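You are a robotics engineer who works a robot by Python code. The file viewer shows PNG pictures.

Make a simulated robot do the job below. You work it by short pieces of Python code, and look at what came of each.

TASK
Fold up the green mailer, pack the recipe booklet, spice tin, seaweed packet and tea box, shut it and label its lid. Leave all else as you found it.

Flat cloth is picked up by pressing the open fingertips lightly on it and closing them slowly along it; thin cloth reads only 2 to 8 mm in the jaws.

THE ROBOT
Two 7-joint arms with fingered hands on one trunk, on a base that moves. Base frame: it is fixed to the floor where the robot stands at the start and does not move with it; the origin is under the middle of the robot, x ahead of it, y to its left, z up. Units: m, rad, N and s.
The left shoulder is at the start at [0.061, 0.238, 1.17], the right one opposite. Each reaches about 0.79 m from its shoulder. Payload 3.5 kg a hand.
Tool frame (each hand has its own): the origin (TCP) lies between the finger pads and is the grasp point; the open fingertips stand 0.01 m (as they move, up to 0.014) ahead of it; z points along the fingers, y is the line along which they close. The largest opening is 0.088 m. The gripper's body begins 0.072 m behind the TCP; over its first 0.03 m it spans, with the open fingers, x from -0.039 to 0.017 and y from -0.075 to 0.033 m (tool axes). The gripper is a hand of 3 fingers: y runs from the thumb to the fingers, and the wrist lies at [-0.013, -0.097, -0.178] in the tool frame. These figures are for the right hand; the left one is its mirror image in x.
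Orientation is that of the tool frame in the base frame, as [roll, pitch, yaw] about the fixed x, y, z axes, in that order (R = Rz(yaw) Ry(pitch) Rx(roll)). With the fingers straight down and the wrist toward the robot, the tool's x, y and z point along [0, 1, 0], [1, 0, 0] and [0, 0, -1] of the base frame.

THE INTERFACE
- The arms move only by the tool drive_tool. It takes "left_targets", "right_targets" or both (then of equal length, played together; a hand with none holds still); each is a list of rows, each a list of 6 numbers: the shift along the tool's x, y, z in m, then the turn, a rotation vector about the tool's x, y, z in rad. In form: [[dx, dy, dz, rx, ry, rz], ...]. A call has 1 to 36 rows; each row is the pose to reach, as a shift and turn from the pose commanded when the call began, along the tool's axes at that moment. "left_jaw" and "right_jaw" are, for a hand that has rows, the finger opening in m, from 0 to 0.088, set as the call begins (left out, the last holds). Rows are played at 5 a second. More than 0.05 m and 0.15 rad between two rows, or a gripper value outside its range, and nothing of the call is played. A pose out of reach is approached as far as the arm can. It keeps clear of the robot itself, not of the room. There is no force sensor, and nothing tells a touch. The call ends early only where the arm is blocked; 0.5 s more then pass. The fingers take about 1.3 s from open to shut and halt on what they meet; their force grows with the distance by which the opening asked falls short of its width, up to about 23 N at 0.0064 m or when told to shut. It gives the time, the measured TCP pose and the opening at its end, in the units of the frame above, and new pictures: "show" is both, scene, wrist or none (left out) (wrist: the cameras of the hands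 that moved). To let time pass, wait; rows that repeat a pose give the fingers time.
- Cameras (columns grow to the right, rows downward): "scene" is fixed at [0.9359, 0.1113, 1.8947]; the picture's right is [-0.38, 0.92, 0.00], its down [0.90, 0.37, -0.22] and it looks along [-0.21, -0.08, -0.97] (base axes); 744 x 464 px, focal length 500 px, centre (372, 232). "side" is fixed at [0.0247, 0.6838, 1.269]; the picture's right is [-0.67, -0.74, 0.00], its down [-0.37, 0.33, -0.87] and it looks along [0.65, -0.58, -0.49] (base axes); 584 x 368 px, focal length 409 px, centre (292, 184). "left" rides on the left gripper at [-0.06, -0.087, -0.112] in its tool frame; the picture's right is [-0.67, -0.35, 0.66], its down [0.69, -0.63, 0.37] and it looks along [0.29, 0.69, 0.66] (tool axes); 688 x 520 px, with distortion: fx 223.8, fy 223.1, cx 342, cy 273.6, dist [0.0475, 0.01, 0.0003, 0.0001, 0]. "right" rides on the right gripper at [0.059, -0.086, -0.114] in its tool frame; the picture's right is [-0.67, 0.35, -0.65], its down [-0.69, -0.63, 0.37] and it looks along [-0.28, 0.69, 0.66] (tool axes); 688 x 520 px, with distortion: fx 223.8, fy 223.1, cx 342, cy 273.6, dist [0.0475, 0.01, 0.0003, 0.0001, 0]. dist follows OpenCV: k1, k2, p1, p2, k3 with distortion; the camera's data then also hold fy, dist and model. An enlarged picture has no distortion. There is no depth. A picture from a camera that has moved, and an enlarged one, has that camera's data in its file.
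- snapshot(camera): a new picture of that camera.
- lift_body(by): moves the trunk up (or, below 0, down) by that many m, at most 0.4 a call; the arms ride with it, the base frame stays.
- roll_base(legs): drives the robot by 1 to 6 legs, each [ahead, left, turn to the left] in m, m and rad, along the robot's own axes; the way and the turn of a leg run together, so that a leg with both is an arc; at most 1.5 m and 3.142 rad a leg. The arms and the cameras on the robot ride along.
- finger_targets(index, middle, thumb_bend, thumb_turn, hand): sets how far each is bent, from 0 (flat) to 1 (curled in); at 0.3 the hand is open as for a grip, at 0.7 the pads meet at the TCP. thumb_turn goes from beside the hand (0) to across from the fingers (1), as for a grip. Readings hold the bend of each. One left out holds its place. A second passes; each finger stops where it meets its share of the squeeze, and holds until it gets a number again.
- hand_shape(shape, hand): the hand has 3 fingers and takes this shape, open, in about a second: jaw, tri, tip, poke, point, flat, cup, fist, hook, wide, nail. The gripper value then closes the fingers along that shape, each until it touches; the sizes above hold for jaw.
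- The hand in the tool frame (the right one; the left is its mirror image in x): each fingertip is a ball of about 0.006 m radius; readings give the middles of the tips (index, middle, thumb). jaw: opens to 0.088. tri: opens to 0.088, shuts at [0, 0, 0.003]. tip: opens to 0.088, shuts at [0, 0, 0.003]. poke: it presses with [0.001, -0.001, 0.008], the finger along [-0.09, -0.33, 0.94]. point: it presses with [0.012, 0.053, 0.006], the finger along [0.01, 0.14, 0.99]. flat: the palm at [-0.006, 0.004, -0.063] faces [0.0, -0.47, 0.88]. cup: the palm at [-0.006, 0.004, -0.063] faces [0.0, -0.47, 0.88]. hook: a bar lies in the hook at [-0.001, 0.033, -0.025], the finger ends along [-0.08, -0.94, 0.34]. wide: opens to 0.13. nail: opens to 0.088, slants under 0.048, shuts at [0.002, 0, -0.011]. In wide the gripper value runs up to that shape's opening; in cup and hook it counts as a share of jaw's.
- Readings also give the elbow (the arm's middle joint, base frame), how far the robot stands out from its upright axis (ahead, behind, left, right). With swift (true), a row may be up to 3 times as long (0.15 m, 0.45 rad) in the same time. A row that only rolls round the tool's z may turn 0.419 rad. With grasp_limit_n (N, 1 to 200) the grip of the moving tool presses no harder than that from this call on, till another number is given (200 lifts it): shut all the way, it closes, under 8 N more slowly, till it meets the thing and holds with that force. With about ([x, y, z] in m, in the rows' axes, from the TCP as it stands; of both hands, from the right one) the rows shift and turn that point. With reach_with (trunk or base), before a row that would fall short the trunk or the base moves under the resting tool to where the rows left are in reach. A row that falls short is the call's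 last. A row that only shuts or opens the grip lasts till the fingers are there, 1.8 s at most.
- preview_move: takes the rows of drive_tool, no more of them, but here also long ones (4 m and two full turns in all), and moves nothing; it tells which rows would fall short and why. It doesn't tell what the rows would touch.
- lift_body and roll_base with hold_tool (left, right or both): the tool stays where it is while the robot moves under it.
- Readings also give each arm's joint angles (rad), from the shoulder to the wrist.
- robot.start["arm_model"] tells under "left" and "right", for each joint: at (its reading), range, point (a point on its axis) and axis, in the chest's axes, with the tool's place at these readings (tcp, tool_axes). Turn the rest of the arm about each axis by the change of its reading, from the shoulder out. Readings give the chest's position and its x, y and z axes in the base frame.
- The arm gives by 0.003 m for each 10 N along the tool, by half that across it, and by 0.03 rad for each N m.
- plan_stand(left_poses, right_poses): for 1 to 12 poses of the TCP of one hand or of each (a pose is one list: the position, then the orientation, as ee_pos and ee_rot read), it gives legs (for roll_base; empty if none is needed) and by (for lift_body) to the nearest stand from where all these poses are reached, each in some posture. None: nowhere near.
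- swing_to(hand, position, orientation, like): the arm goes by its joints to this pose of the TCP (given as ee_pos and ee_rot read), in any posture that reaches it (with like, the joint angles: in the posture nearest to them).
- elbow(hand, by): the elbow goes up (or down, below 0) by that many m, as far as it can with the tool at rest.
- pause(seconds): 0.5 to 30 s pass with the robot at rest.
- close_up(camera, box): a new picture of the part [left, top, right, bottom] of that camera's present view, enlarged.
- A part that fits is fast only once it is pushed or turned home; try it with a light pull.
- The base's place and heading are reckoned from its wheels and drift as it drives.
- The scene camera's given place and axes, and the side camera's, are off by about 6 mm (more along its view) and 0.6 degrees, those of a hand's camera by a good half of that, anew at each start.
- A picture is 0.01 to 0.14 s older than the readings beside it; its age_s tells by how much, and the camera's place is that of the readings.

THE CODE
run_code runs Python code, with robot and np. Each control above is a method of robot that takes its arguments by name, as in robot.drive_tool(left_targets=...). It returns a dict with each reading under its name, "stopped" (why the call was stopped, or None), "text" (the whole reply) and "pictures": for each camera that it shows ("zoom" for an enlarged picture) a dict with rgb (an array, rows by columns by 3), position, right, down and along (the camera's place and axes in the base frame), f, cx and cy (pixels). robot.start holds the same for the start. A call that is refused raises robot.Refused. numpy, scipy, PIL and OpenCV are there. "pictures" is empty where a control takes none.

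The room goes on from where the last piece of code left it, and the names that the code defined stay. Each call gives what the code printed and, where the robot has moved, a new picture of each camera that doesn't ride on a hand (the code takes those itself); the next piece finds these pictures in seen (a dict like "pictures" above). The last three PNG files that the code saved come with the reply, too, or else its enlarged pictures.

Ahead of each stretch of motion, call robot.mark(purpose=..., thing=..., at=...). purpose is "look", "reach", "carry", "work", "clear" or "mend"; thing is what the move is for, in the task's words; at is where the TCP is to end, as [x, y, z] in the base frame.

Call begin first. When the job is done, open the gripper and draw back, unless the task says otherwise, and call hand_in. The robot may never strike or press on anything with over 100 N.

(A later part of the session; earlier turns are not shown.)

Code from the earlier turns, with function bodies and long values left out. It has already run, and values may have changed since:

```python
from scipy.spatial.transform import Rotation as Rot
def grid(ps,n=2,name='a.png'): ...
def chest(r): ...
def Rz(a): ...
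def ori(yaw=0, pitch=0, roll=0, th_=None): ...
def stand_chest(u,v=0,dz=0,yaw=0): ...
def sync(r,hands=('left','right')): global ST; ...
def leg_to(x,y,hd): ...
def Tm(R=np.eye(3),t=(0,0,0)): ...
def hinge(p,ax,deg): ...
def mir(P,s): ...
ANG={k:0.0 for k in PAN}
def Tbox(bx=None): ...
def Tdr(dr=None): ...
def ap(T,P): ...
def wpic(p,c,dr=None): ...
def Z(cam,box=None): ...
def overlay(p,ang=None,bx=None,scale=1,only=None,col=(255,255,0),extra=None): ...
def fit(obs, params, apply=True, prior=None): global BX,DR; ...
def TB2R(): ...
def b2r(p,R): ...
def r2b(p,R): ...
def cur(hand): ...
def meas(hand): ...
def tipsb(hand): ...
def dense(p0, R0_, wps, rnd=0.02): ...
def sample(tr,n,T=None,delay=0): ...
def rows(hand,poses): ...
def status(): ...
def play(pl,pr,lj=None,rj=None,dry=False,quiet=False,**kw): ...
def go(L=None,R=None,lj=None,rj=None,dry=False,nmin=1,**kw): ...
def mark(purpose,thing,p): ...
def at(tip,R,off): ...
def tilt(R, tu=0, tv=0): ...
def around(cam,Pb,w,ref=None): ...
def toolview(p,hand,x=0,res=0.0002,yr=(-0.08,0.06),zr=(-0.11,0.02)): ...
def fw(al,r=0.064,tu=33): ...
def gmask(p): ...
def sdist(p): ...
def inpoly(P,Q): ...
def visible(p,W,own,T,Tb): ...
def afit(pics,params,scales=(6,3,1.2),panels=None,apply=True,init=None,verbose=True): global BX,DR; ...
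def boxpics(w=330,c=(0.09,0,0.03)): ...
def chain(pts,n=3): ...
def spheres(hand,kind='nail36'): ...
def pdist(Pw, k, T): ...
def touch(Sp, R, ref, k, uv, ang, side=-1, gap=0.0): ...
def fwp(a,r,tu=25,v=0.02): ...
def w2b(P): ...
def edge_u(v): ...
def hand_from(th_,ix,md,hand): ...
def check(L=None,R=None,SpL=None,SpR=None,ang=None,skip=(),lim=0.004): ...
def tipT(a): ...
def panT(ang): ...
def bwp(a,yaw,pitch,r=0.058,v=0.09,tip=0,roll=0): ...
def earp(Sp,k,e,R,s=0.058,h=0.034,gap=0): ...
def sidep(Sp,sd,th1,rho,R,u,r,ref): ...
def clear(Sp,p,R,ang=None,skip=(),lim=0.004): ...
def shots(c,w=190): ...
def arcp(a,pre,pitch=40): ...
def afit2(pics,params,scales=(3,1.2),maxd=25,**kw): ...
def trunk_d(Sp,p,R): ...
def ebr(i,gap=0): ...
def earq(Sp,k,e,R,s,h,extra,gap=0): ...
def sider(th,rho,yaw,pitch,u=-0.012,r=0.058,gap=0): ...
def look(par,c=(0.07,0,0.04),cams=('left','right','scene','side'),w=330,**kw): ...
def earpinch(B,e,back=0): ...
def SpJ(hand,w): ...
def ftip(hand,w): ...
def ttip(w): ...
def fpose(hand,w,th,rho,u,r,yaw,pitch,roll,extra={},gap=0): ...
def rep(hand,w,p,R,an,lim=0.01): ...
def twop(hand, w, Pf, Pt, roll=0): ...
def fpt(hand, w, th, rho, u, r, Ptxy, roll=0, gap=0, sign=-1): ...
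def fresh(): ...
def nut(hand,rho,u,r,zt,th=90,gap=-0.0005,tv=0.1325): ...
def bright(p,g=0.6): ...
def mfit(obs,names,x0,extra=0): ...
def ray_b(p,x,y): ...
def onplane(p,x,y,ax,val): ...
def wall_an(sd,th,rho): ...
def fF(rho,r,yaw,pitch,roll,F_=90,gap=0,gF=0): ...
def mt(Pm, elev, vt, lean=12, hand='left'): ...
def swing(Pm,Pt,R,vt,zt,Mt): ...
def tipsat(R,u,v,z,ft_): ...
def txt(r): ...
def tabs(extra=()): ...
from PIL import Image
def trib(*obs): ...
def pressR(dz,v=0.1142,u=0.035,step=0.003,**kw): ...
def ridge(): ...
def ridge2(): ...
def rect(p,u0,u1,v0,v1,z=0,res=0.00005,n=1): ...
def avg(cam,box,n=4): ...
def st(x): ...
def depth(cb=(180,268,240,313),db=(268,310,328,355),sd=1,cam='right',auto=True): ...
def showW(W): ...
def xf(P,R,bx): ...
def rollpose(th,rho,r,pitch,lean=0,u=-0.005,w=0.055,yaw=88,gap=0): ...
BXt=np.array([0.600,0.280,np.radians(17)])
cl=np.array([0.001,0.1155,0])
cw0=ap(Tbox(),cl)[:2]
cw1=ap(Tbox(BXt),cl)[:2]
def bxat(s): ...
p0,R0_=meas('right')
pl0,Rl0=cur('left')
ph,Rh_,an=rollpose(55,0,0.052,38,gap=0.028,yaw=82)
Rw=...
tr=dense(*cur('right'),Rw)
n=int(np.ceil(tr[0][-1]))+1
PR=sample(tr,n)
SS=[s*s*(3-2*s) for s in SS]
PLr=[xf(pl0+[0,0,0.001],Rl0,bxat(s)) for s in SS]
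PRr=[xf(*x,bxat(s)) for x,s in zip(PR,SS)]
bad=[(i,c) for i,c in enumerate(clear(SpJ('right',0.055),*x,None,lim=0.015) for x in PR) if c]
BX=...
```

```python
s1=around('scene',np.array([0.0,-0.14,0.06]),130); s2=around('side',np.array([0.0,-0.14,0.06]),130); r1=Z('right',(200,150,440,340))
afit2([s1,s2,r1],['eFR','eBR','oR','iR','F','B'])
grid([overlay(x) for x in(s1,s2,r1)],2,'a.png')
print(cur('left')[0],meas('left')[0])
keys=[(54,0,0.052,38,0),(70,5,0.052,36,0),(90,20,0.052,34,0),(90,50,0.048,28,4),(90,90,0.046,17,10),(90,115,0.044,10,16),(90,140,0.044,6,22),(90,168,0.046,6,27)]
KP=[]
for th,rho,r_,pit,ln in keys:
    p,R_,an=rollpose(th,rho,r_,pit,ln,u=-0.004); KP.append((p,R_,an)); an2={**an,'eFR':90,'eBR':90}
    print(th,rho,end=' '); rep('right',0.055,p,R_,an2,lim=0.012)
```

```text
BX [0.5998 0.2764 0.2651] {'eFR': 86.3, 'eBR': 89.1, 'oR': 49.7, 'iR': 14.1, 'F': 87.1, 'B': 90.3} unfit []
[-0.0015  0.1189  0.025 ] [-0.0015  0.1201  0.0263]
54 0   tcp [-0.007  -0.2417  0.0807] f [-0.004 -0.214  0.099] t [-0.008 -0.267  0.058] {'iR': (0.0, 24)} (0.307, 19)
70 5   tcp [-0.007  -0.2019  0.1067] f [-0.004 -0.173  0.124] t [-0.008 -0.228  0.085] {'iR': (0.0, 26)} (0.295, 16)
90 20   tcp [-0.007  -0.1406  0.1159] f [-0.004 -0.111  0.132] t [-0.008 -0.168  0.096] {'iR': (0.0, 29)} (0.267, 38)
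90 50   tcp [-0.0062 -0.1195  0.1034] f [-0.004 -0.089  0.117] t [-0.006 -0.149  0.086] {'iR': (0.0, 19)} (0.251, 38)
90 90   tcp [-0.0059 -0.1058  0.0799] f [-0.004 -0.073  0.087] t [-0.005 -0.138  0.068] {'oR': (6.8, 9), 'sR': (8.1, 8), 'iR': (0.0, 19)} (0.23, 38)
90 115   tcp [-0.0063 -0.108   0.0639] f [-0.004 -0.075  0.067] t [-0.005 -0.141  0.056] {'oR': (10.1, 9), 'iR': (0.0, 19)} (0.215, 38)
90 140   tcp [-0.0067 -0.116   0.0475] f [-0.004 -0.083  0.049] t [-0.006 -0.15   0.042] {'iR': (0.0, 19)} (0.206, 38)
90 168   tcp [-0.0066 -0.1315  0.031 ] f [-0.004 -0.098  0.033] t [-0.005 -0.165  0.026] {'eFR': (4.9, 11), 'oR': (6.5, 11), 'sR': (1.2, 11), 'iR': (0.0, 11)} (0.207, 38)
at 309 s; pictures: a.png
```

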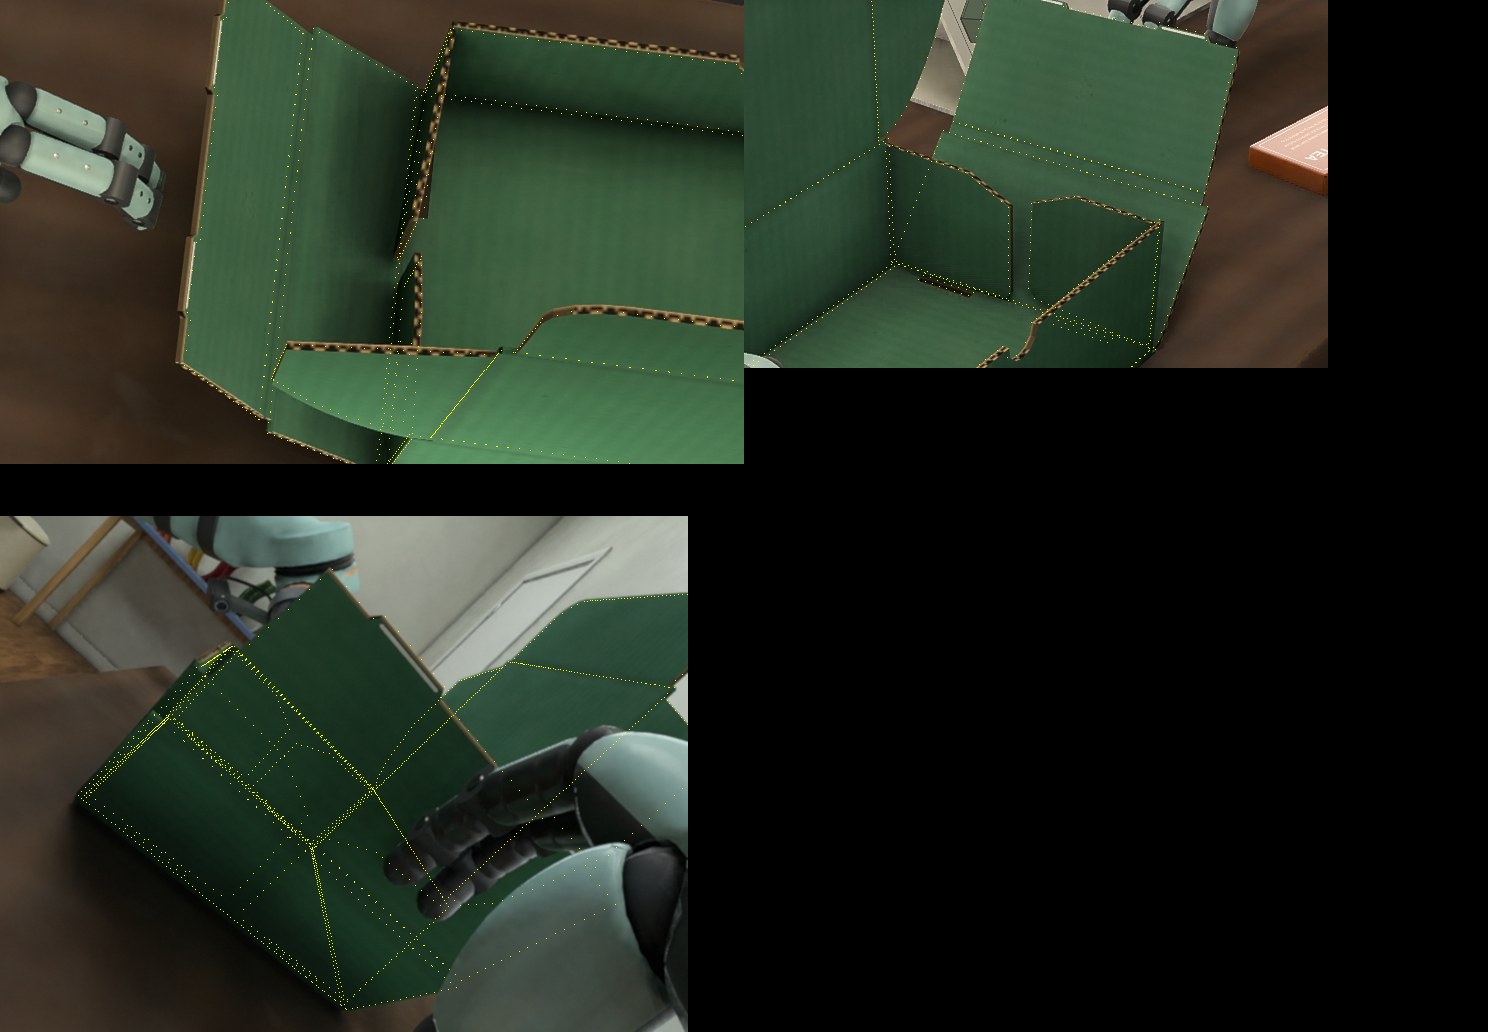

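```python
keys=[(52,12,0.052,38,0),(70,16,0.052,36,0),(89,26,0.052,33,0),(90,55,0.048,27,4),(90,90,0.046,17,10)]
KP=[rollpose(th,rho,r_,pit,ln,u=-0.004) for th,rho,r_,pit,ln in keys]
Rw=[(KP[0][0],KP[0][1],0.014)]+[(p,R_,0.012) for p,R_,an in KP[1:]]
pl0,Rl0=cur('left')
tr=dense(*cur('right'),Rw); n=int(np.ceil(tr[0][-1])); tl=dense(pl0,Rl0,[(np.array([pl0[0],pl0[1]+0.0005,0.0175]),Rl0,0.004)])
mark('work','right side wall of the mailer',KP[-1][0])
r=play(sample(tl,n,T=3),sample(tr,n))
ANG.update(KP[-1][2]); ANG.update(eFR=90,eBR=90)
def rview(par=None,w=130):
    s1=around('scene',np.array([0.0,-0.11,0.06]),w); s2=around('side',np.array([0.0,-0.11,0.06]),w); r1=Z('right'); l1=Z('left')
    if par: afit2([s1,s2,r1,l1],par)
    grid([overlay(x) for x in(s1,s2,r1)]+[bright(r1,.55)],2,'a.png'); return s1,s2,r1,l1
vs=rview()
```

```text
20 rows; clock 313.6
left tcp [-0.0021  0.119   0.0227] err mm [-0.5 -0.4  5.2] rad [-0.001  0.     0.003] open 0.0032 bend [0.7, 0.69, 0.66, 1.0] 
    tips [[-0.0054, 0.1127, 0.0182], [0.0068, 0.1117, 0.026], [-0.0002, 0.1276, 0.0203]] 
    q [0.248, 0.248, -0.099, 1.861, 1.344, -1.518, -1.063] elb [-0.358  0.288  0.098]
right tcp [-0.0095 -0.1054  0.081 ] err mm [-3.6  0.5  1.2] rad [-0.001  0.003  0.005] open 0.057 bend [0.43, 0.45, 0.46, 0.99] 
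    tips [[-0.015, -0.0705, 0.0868], [-0.0004, -0.0733, 0.0899], [-0.0076, -0.1372, 0.069]] 
    q [0.567, 0.693, -0.492, 1.787, 1.826, -1.253, -0.658] elb [-0.252 -0.421  0.18 ]
at 314 s; pictures: scene, side, a.png
```

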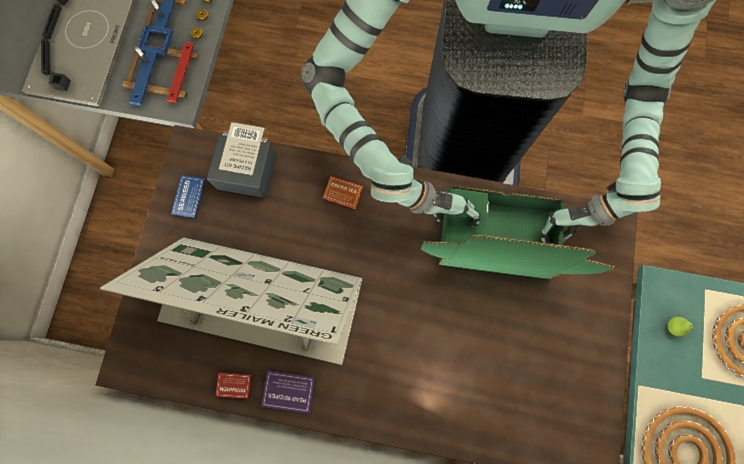

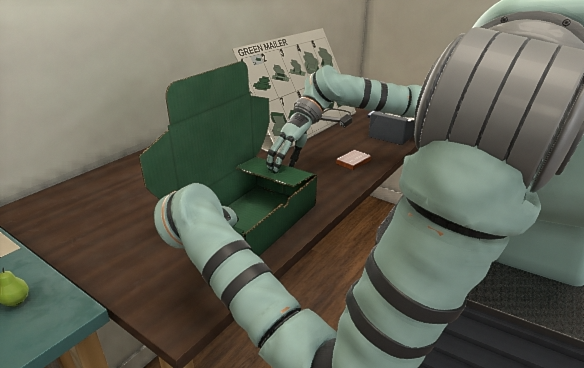

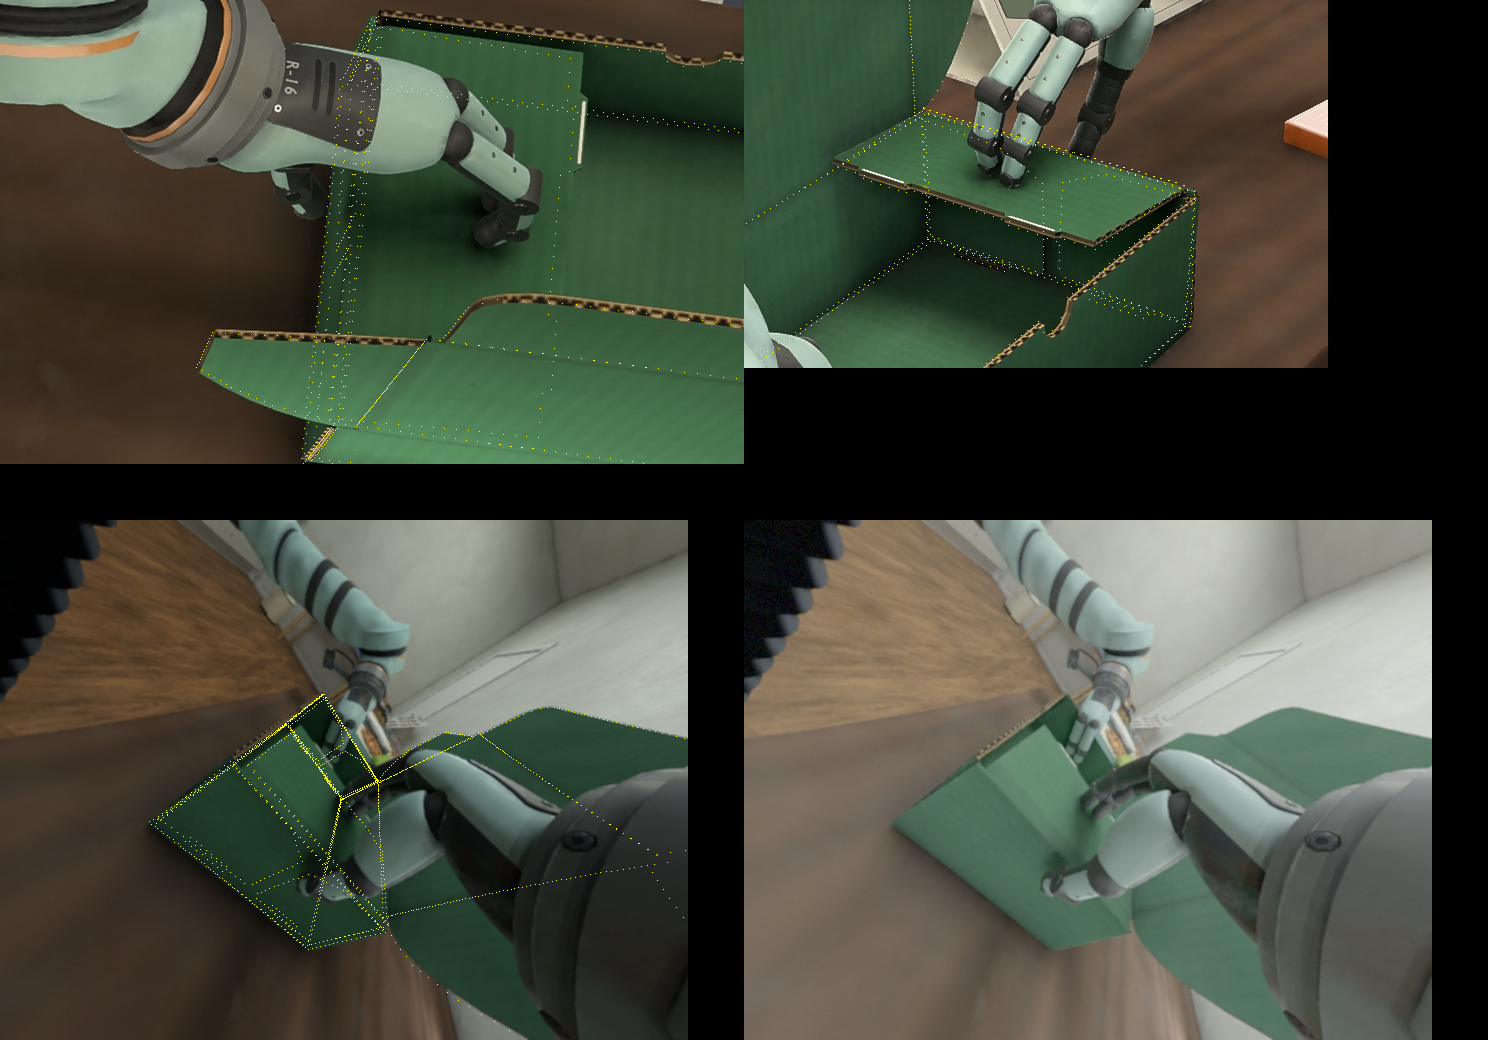

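```python
keys=[(90,115,0.044,10,16),(90,135,0.044,6,21),(90,152,0.045,4,26)]
KP=[rollpose(th,rho,r_,pit,ln,u=-0.002) for th,rho,r_,pit,ln in keys]
for p,R_,an in KP: rep('right',0.055,p,R_,an,lim=0.012)
RPinR=tilt(ori(90,5),30); pPinR=np.array([0.0,-0.1195,0.027])
mark('work','right inner wall of the mailer',pPinR)
r=go(R=[(p,R_,0.010) for p,R_,an in KP])
ANG.update(KP[-1][2]); vs=rview()
```

```text
tcp [-0.0043 -0.108   0.0639] f [-0.002 -0.075  0.067] t [-0.003 -0.141  0.056] {'oR': (10.1, 9), 'iR': (0.0, 19)} (0.217, 38)
  tcp [-0.0048 -0.1138  0.0509] f [-0.002 -0.081  0.053] t [-0.004 -0.147  0.046] {'iR': (0.0, 19)} (0.208, 38)
  tcp [-0.0051 -0.122   0.0402] f [-0.002 -0.089  0.041] t [-0.004 -0.156  0.036] {'iR': (0.0, 19)} (0.202, 38)
12 rows; clock 316.5
left tcp [-0.0021  0.1191  0.0228] err mm [-0.5 -0.3  5.3] rad [-0.001 -0.002  0.003] open 0.0035 bend [0.7, 0.69, 0.66, 1.0] 
    tips [[-0.0054, 0.1128, 0.0183], [0.0068, 0.1118, 0.0261], [-0.0007, 0.1274, 0.0197]] 
    q [0.25, 0.246, -0.101, 1.859, 1.342, -1.518, -1.065] elb [-0.358  0.288  0.098]
right tcp [-0.0076 -0.1214  0.0418] err mm [-2.4  0.6  1.7] rad [ 0.003 -0.002  0.002] open 0.0541 bend [0.45, 0.45, 0.46, 0.99] 
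    tips [[-0.0108, -0.0875, 0.0398], [0.002, -0.0886, 0.0464], [-0.0058, -0.1551, 0.0372]] 
    q [0.445, 0.681, -0.538, 1.934, 1.321, -1.141, -0.642] elb [-0.286 -0.426  0.16 ]
at 317 s; pictures: scene, side, a.png
```

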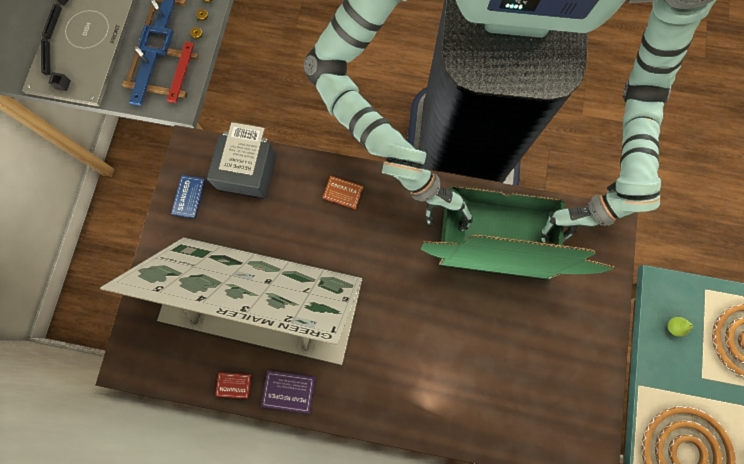

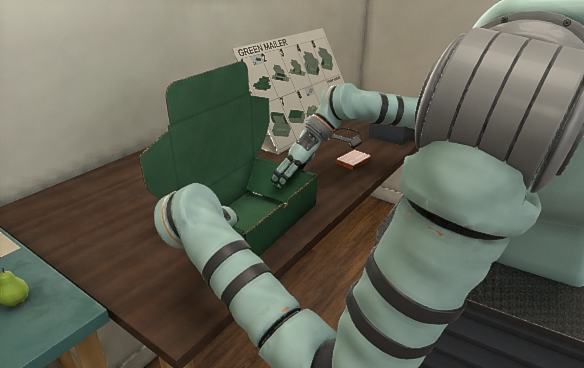

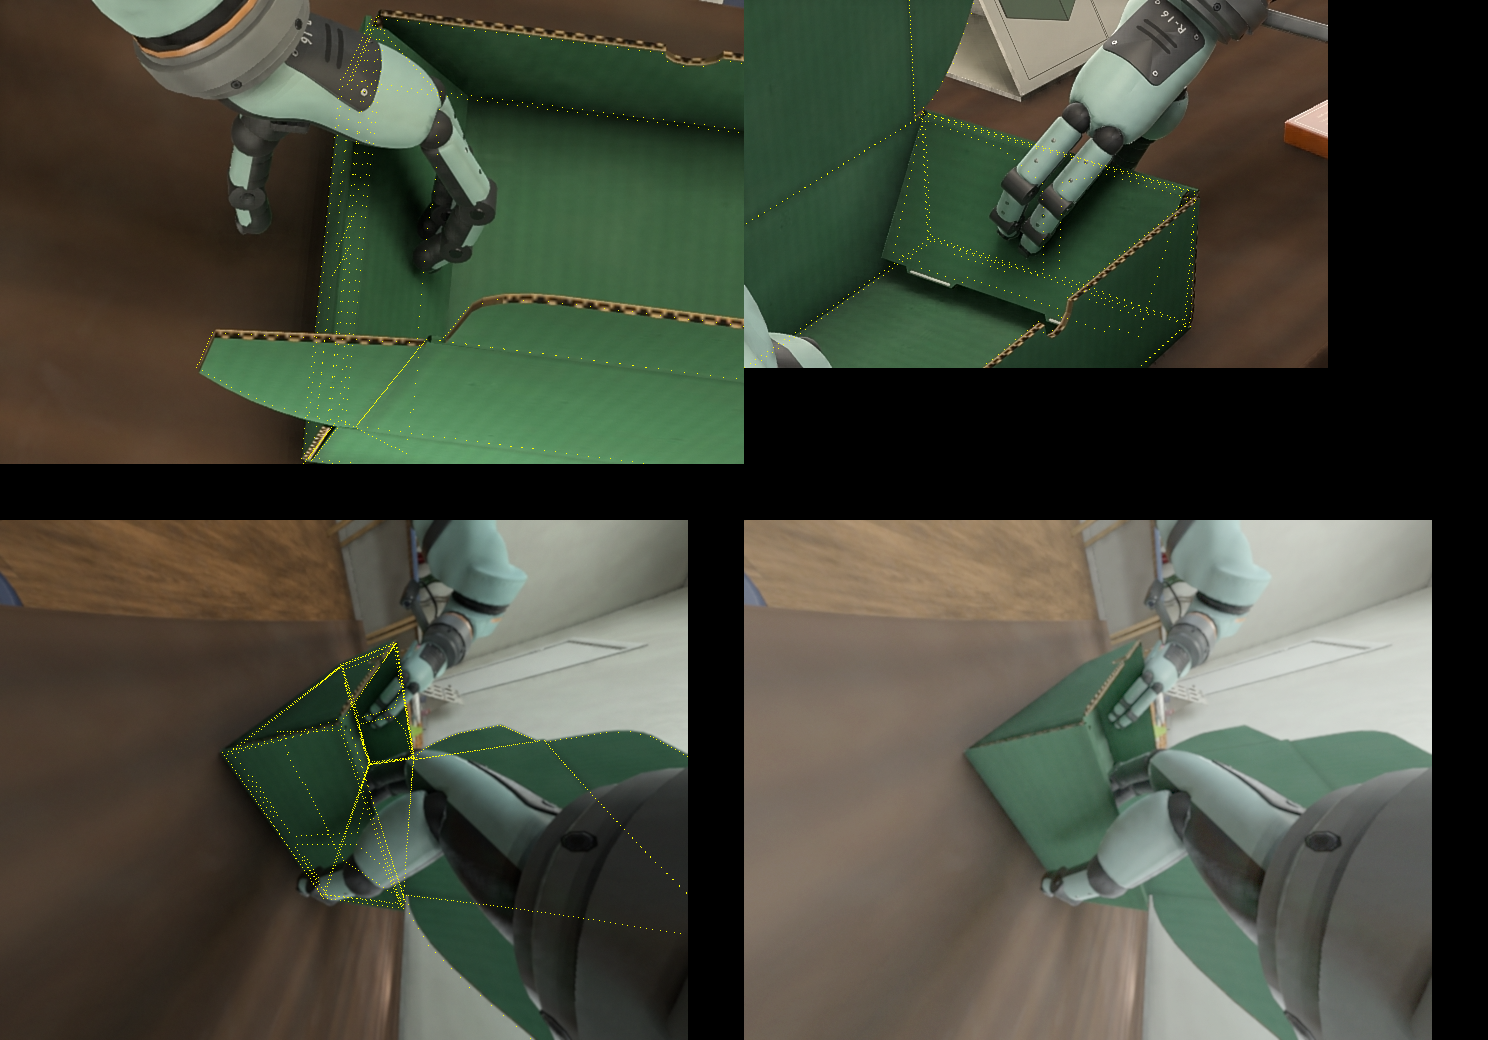

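```python
pPinR=np.array([0.001,-0.1205,0.026])
r=go(R=[(pPinR,RPinR,0.005)],rj=0.0,nmin=5)
ANG.update(oR=90,sR=72,iR=108)
def rridge():
    a=around('right',np.array([-0.076,-0.12,0.072]),90); b=around('right',np.array([0.076,-0.12,0.072]),90)
    c=around('side',np.array([0.04,-0.115,0.0]),45); d=around('side',np.array([-0.01,-0.115,0.04]),100)
    grid([bright(a,.55),bright(b,.55),bright(c,.5),bright(d,.55)],2,'a.png'); return a,b,c,d
vs=rridge()
```

```text
6 rows; clock 318.2
left tcp [-0.0021  0.1191  0.0228] err mm [-0.5 -0.3  5.3] rad [-0.001 -0.002  0.003] open 0.0035 bend [0.7, 0.69, 0.66, 1.0] 
    tips [[-0.0054, 0.1128, 0.0183], [0.0068, 0.1118, 0.0261], [-0.0007, 0.1274, 0.0197]] 
    q [0.25, 0.246, -0.101, 1.859, 1.342, -1.518, -1.065] elb [-0.358  0.288  0.098]
right tcp [-0.0019 -0.12    0.0281] err mm [-2.9  0.5  2.1] rad [ 0.002 -0.005  0.001] open 0.0403 bend [0.45, 0.47, 0.52, 1.0] 
    tips [[-0.0062, -0.0863, 0.0257], [0.007, -0.0882, 0.0329], [0.0009, -0.1387, 0.0238]] 
    q [0.419, 0.658, -0.546, 1.89, 1.286, -1.056, -0.791] elb [-0.294 -0.419  0.153]
at 319 s; pictures: scene, side, a.png
```

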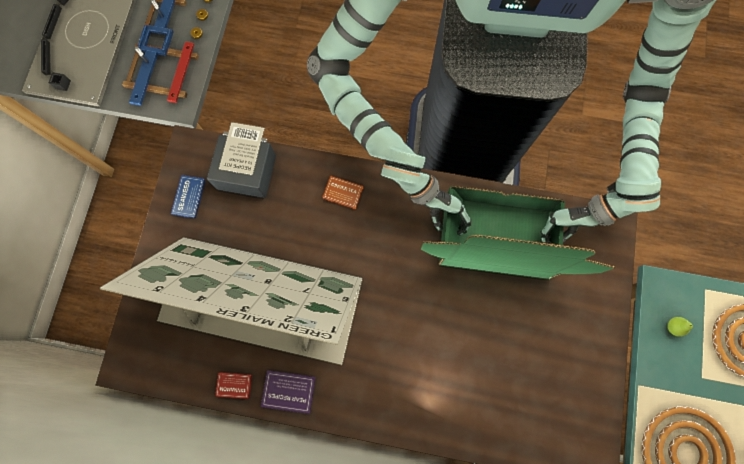

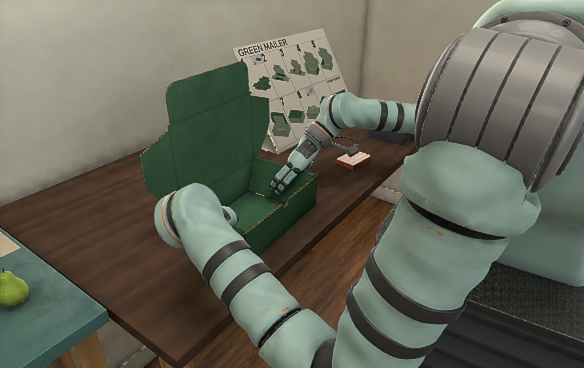

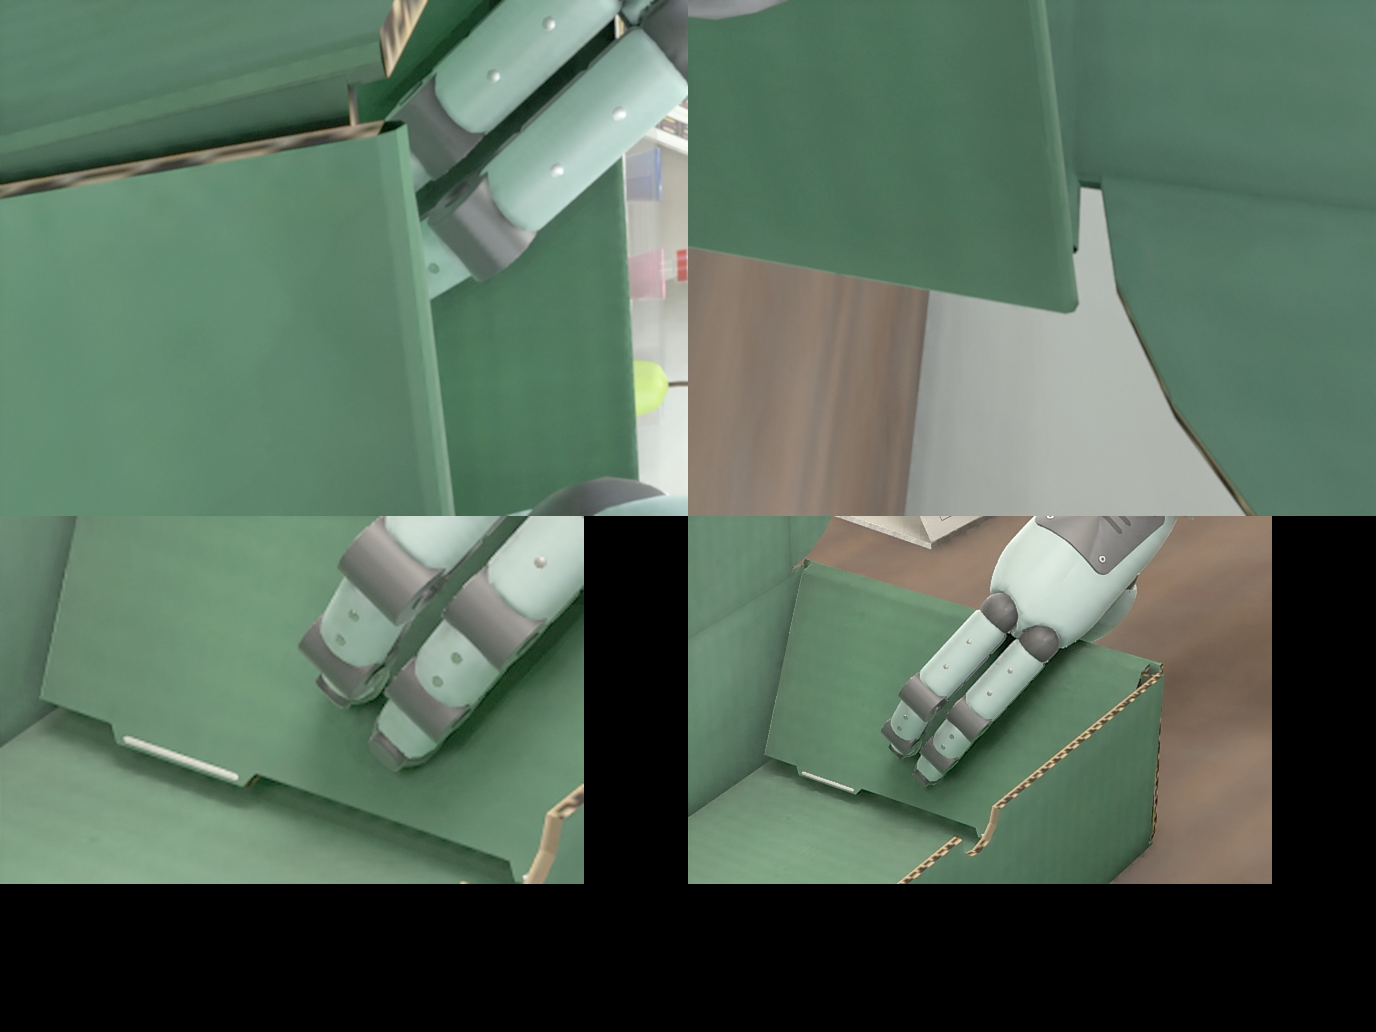

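```python
r=robot.snapshot(camera='right'); print([k for k in r if k!='pictures'])
if 'right_bend' in r: sync(r,()); status()
pr=Z('right'); Image.fromarray(bright(Z('right',(250,270,420,400)),.55)).save('a.png')
```

```text
['stopped', 'text', 'taken']
at 319 s; pictures: a.png
```

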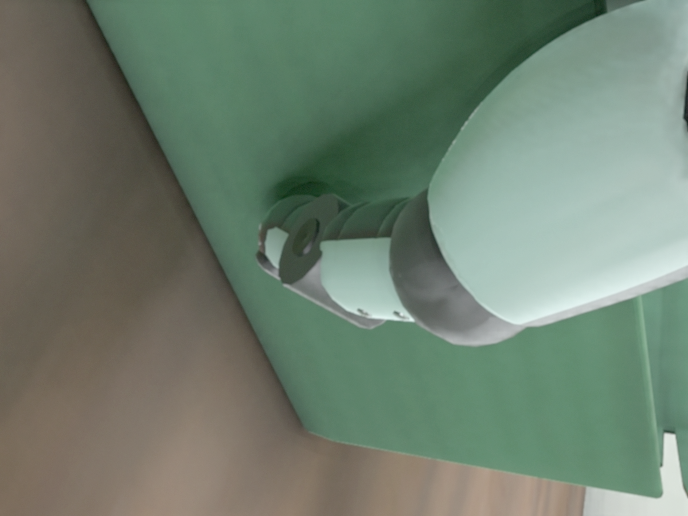

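```python
r=go(R=[(pPinR,RPinR,0.005)],rj=0.0)
vs=rridge()
```

```text
1 rows; clock 320.0
left tcp [-0.0022  0.1191  0.0227] err mm [-0.6 -0.3  5.2] rad [-0.001  0.     0.003] open 0.0035 bend [0.7, 0.69, 0.66, 1.0] 
    tips [[-0.0055, 0.1127, 0.0182], [0.0067, 0.1117, 0.026], [-0.0008, 0.1273, 0.0196]] 
    q [0.248, 0.248, -0.099, 1.861, 1.344, -1.52, -1.065] elb [-0.358  0.288  0.098]
right tcp [ 0.0001 -0.1215  0.0265] err mm [-0.9 -1.   0.5] rad [ 0.002 -0.003 -0.003] open 0.0268 bend [0.51, 0.53, 0.66, 1.0] 
    tips [[-0.0044, -0.0949, 0.0226], [0.0076, -0.0959, 0.0315], [0.0004, -0.1263, 0.0248]] 
    q [0.419, 0.66, -0.546, 1.888, 1.286, -1.056, -0.792] elb [-0.292 -0.419  0.155]
at 320 s; pictures: scene, side, a.png
```

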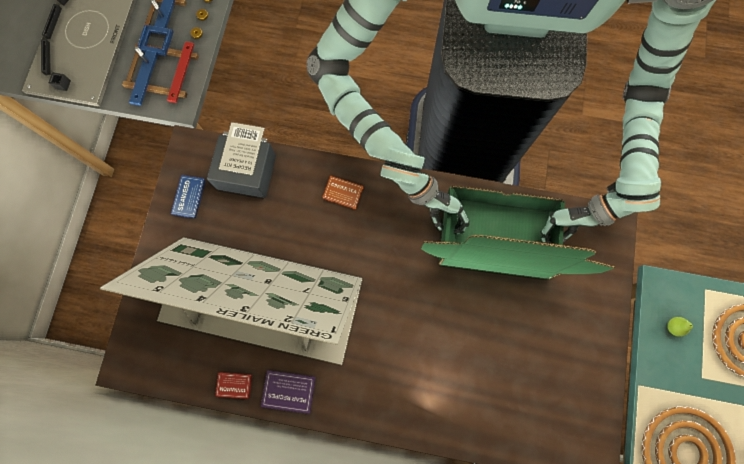

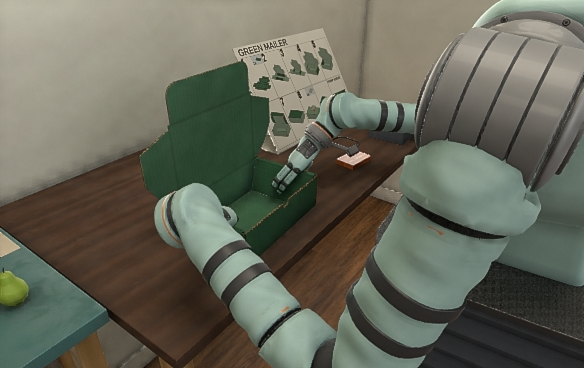

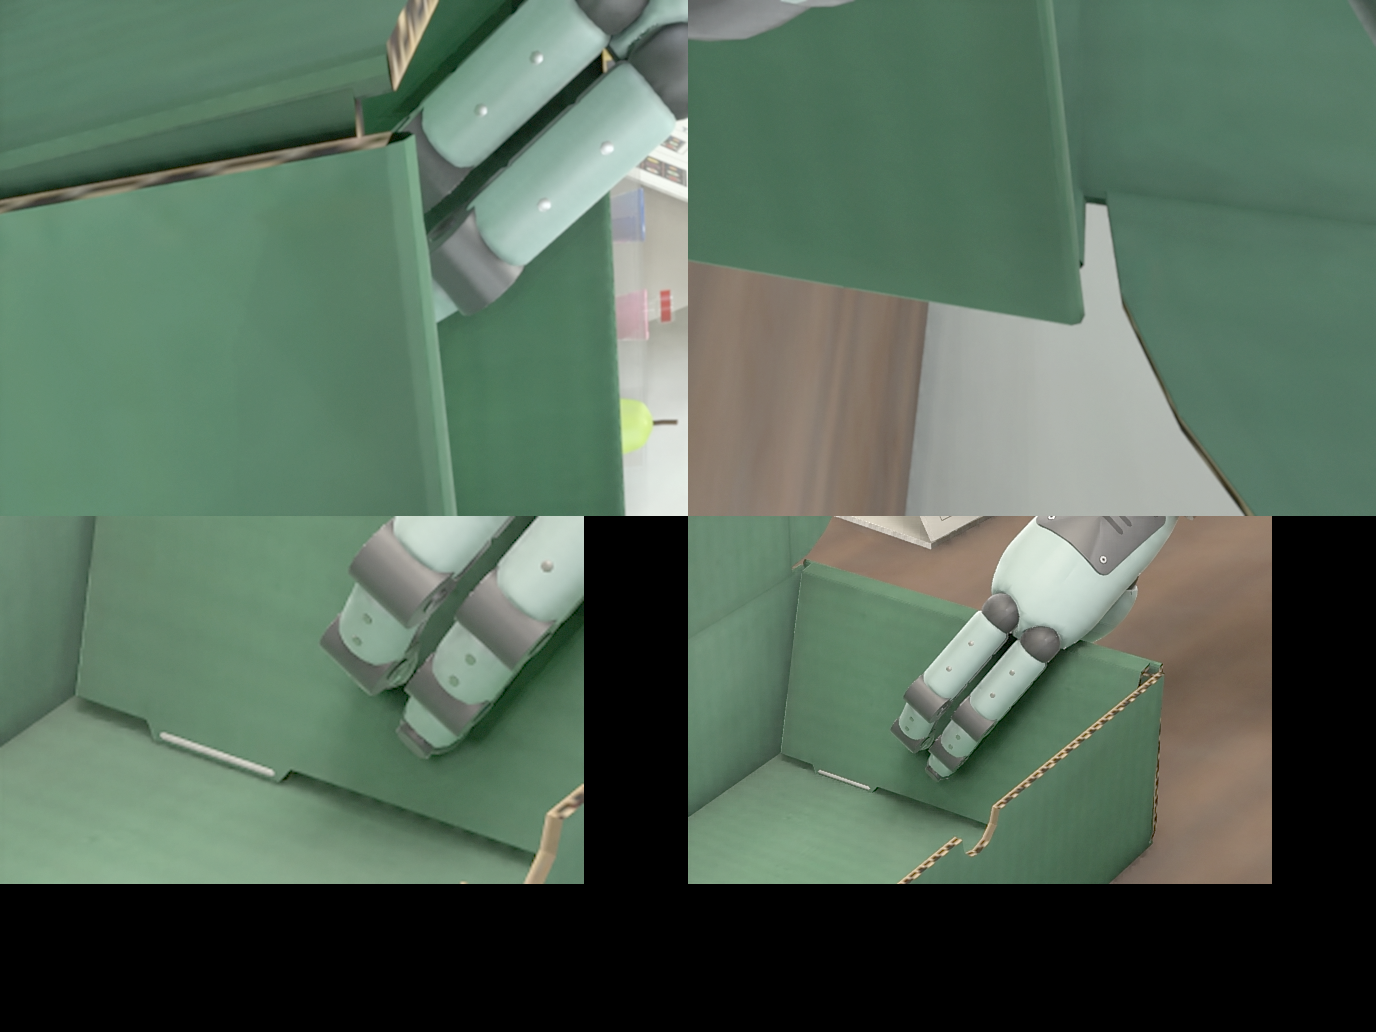

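```python
r=robot.finger_targets(index=0.72,middle=0.72,hand='right'); sync(r,()); print(r['stopped']); status()
vs=rridge()
```

```text
None
left tcp [-0.0022  0.1192  0.0227] err mm [-0.7 -0.2  5.2] rad [ 0.001 -0.001  0.003] open 0.0035 bend [0.7, 0.69, 0.66, 1.0] 
    tips [[-0.0056, 0.1128, 0.0182], [0.0066, 0.1119, 0.026], [-0.0009, 0.1274, 0.0196]] 
    q [0.25, 0.248, -0.099, 1.859, 1.344, -1.518, -1.065] elb [-0.358  0.288  0.098]
right tcp [-0.0012 -0.1209  0.0273] err mm [-2.2 -0.4  1.3] rad [ 0.006 -0.005  0.003] open 0.0183 bend [0.49, 0.51, 0.66, 1.0] 
    tips [[-0.0038, -0.094, 0.0226], [0.0111, -0.0958, 0.0294], [-0.0009, -0.1257, 0.0256]] 
    q [0.417, 0.661, -0.545, 1.888, 1.293, -1.054, -0.801] elb [-0.295 -0.419  0.151]
at 321 s; pictures: scene, side, a.png
```

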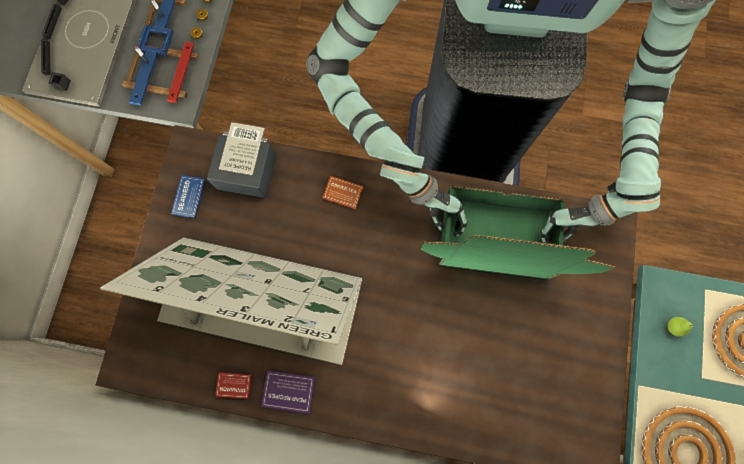

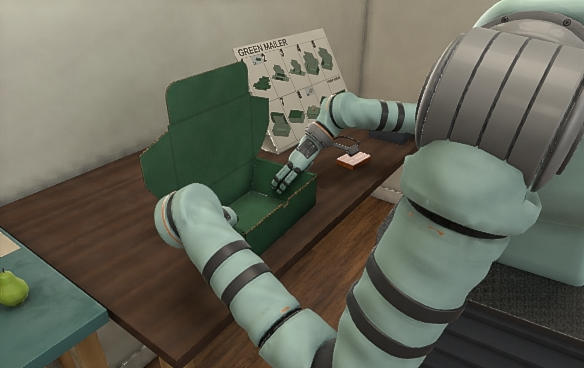

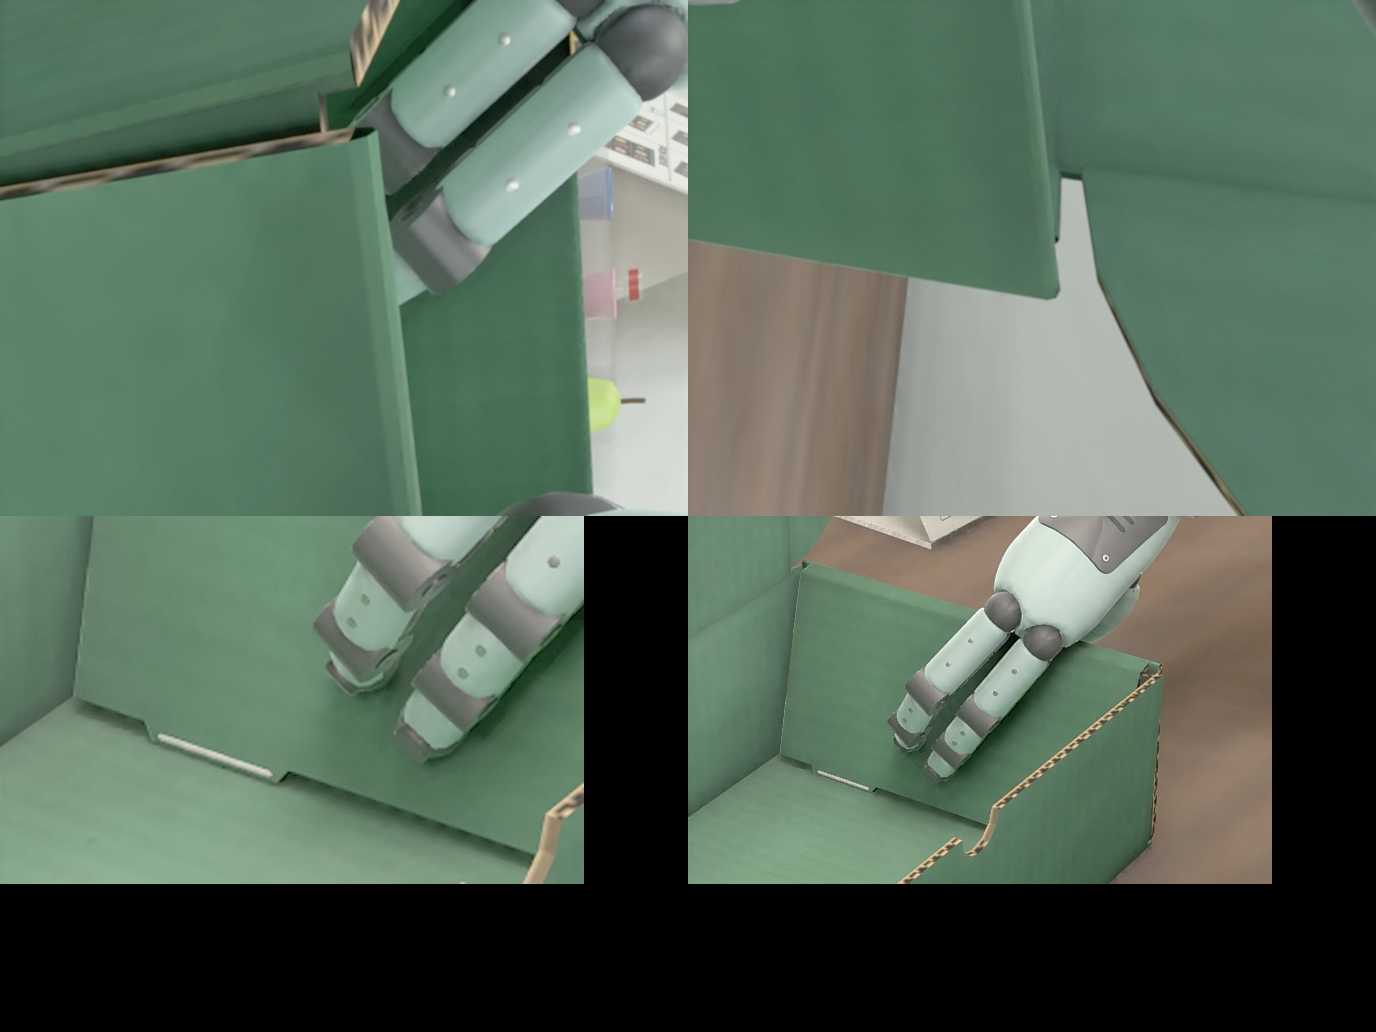

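```python
p0,R0_=cur('right'); thb=np.array([0,-0.005,0.003]); Pth=p0+R0_@thb
def pitched(dp,Pth=Pth,R0_=R0_):
    R1=Rot.from_euler('x',np.radians(dp)).as_matrix()@R0_; return at(Pth,R1,thb),R1
p1,R1=pitched(6); print(p1,R1[:,1],R0_[:,1])
r=go(R=[(p1+[0,0,0.0005],R1,0.007)],rj=0.0,nmin=6)
vs=rridge()
```

```text
[ 0.001  -0.1208  0.0265] [-0.0436  0.9828  0.1792] [-0.0436  0.9962  0.0755]
6 rows; clock 322.6
left tcp [-0.0028  0.1191  0.0241] err mm [-1.2 -0.3  6.6] rad [-0.001  0.     0.003] open 0.0036 bend [0.7, 0.7, 0.66, 1.0] 
    tips [[-0.0061, 0.1128, 0.0196], [0.0061, 0.1118, 0.0274], [-0.0014, 0.1274, 0.021]] 
    q [0.248, 0.248, -0.099, 1.861, 1.344, -1.52, -1.065] elb [-0.357  0.286  0.096]
right tcp [-0.0011 -0.1212  0.0277] err mm [-2.1 -0.3  0.8] rad [-0.008  0.005 -0.005] open 0.0106 bend [0.66, 0.64, 0.68, 1.0] 
    tips [[-0.0047, -0.1087, 0.0252], [0.0078, -0.1087, 0.0317], [-0.0013, -0.1254, 0.0276]] 
    q [0.386, 0.667, -0.517, 1.864, 1.384, -0.972, -0.901] elb [-0.303 -0.426  0.149]
at 323 s; pictures: scene, side, a.png
```

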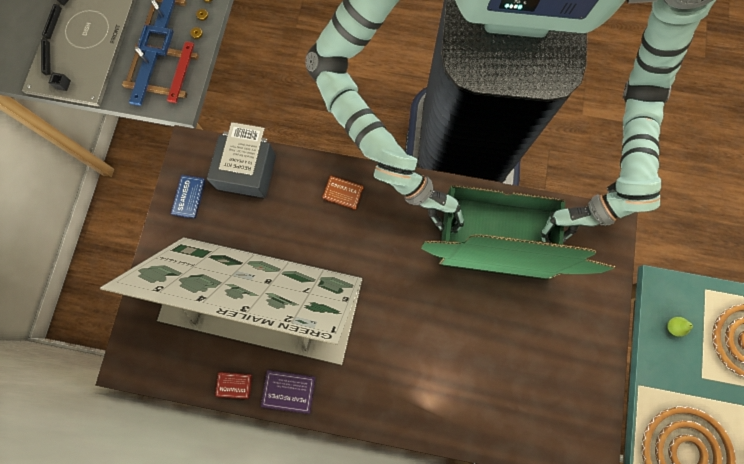

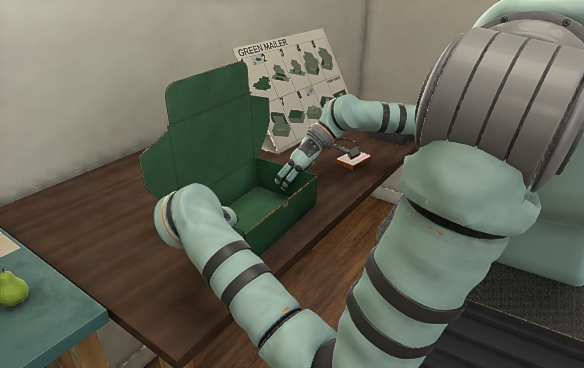

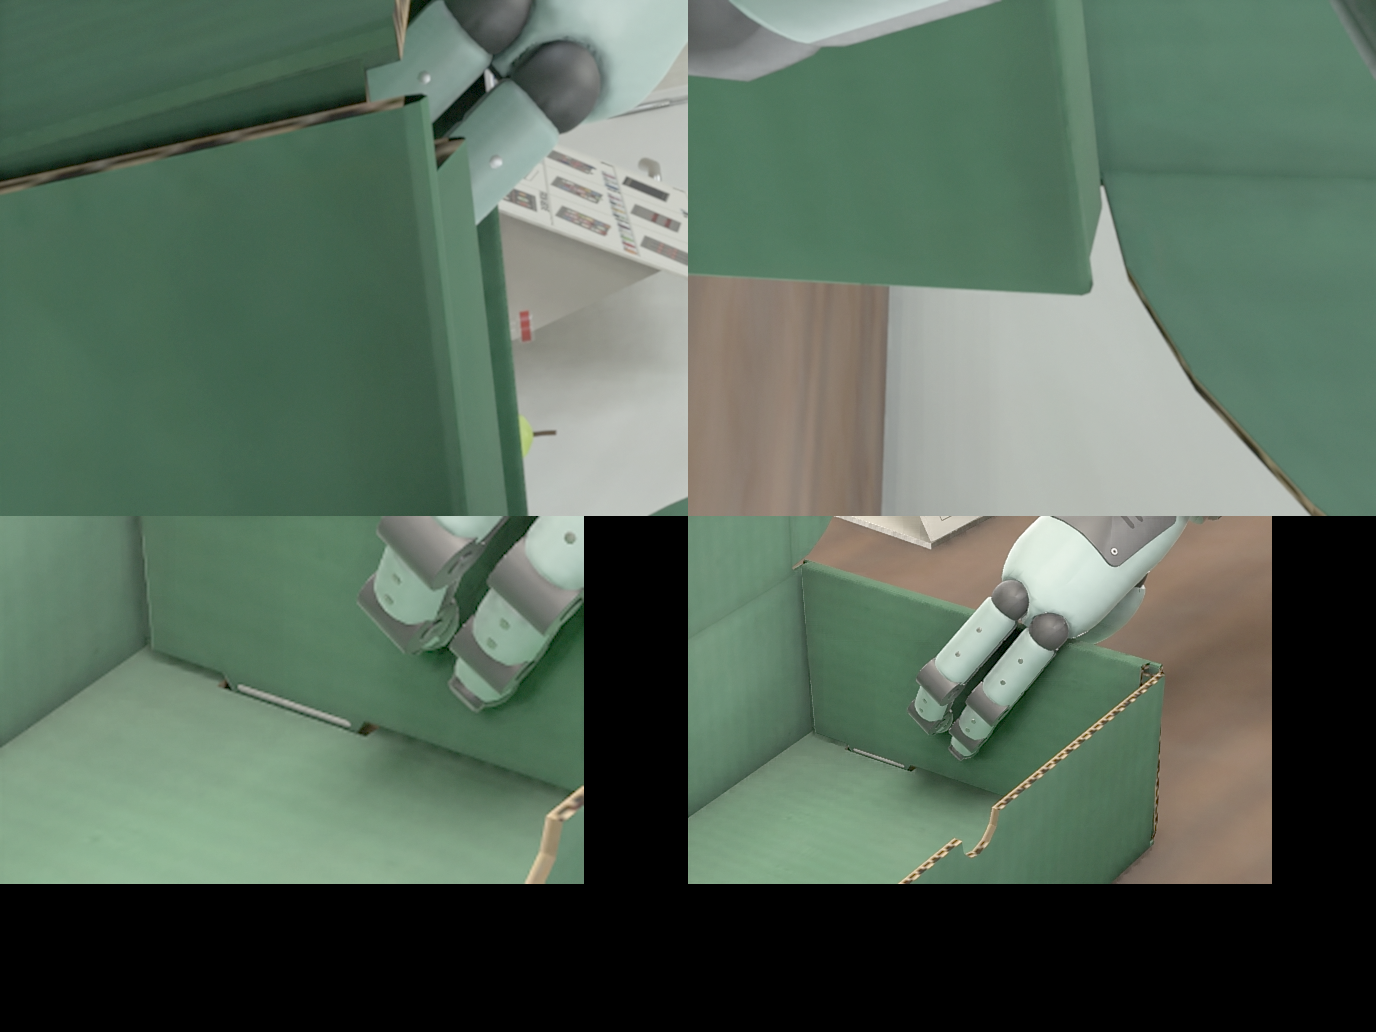

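```python
pPinR=np.array([0.001,-0.1185,0.011]); RPinR=tilt(ori(90,4),30)
mark('work','right inner wall of the mailer',pPinR)
r=go(R=[(pPinR,RPinR,0.0035)],rj=0.0,grasp_limit_n=9)
vs=rridge()
```

```text
12 rows; clock 325.2
left tcp [-0.0032  0.1194  0.0241] err mm [-1.7 -0.   6.6] rad [ 0.001 -0.001  0.003] open 0.0036 bend [0.7, 0.7, 0.66, 1.0] 
    tips [[-0.0066, 0.113, 0.0196], [0.0056, 0.112, 0.0274], [-0.0019, 0.1276, 0.021]] 
    q [0.25, 0.248, -0.099, 1.855, 1.342, -1.518, -1.066] elb [-0.358  0.293  0.095]
right tcp [-0.002  -0.1195  0.0185] err mm [-3.  -1.   7.5] rad [ 0.016  0.017 -0.   ] open 0.0119 bend [0.67, 0.66, 0.67, 1.0] 
    tips [[-0.0051, -0.1078, 0.0151], [0.006, -0.1078, 0.0221], [0.0014, -0.1265, 0.0175]] 
    q [0.424, 0.653, -0.56, 1.869, 1.281, -1.052, -0.778] elb [-0.291 -0.418  0.154]
at 325 s; pictures: scene, side, a.png
```

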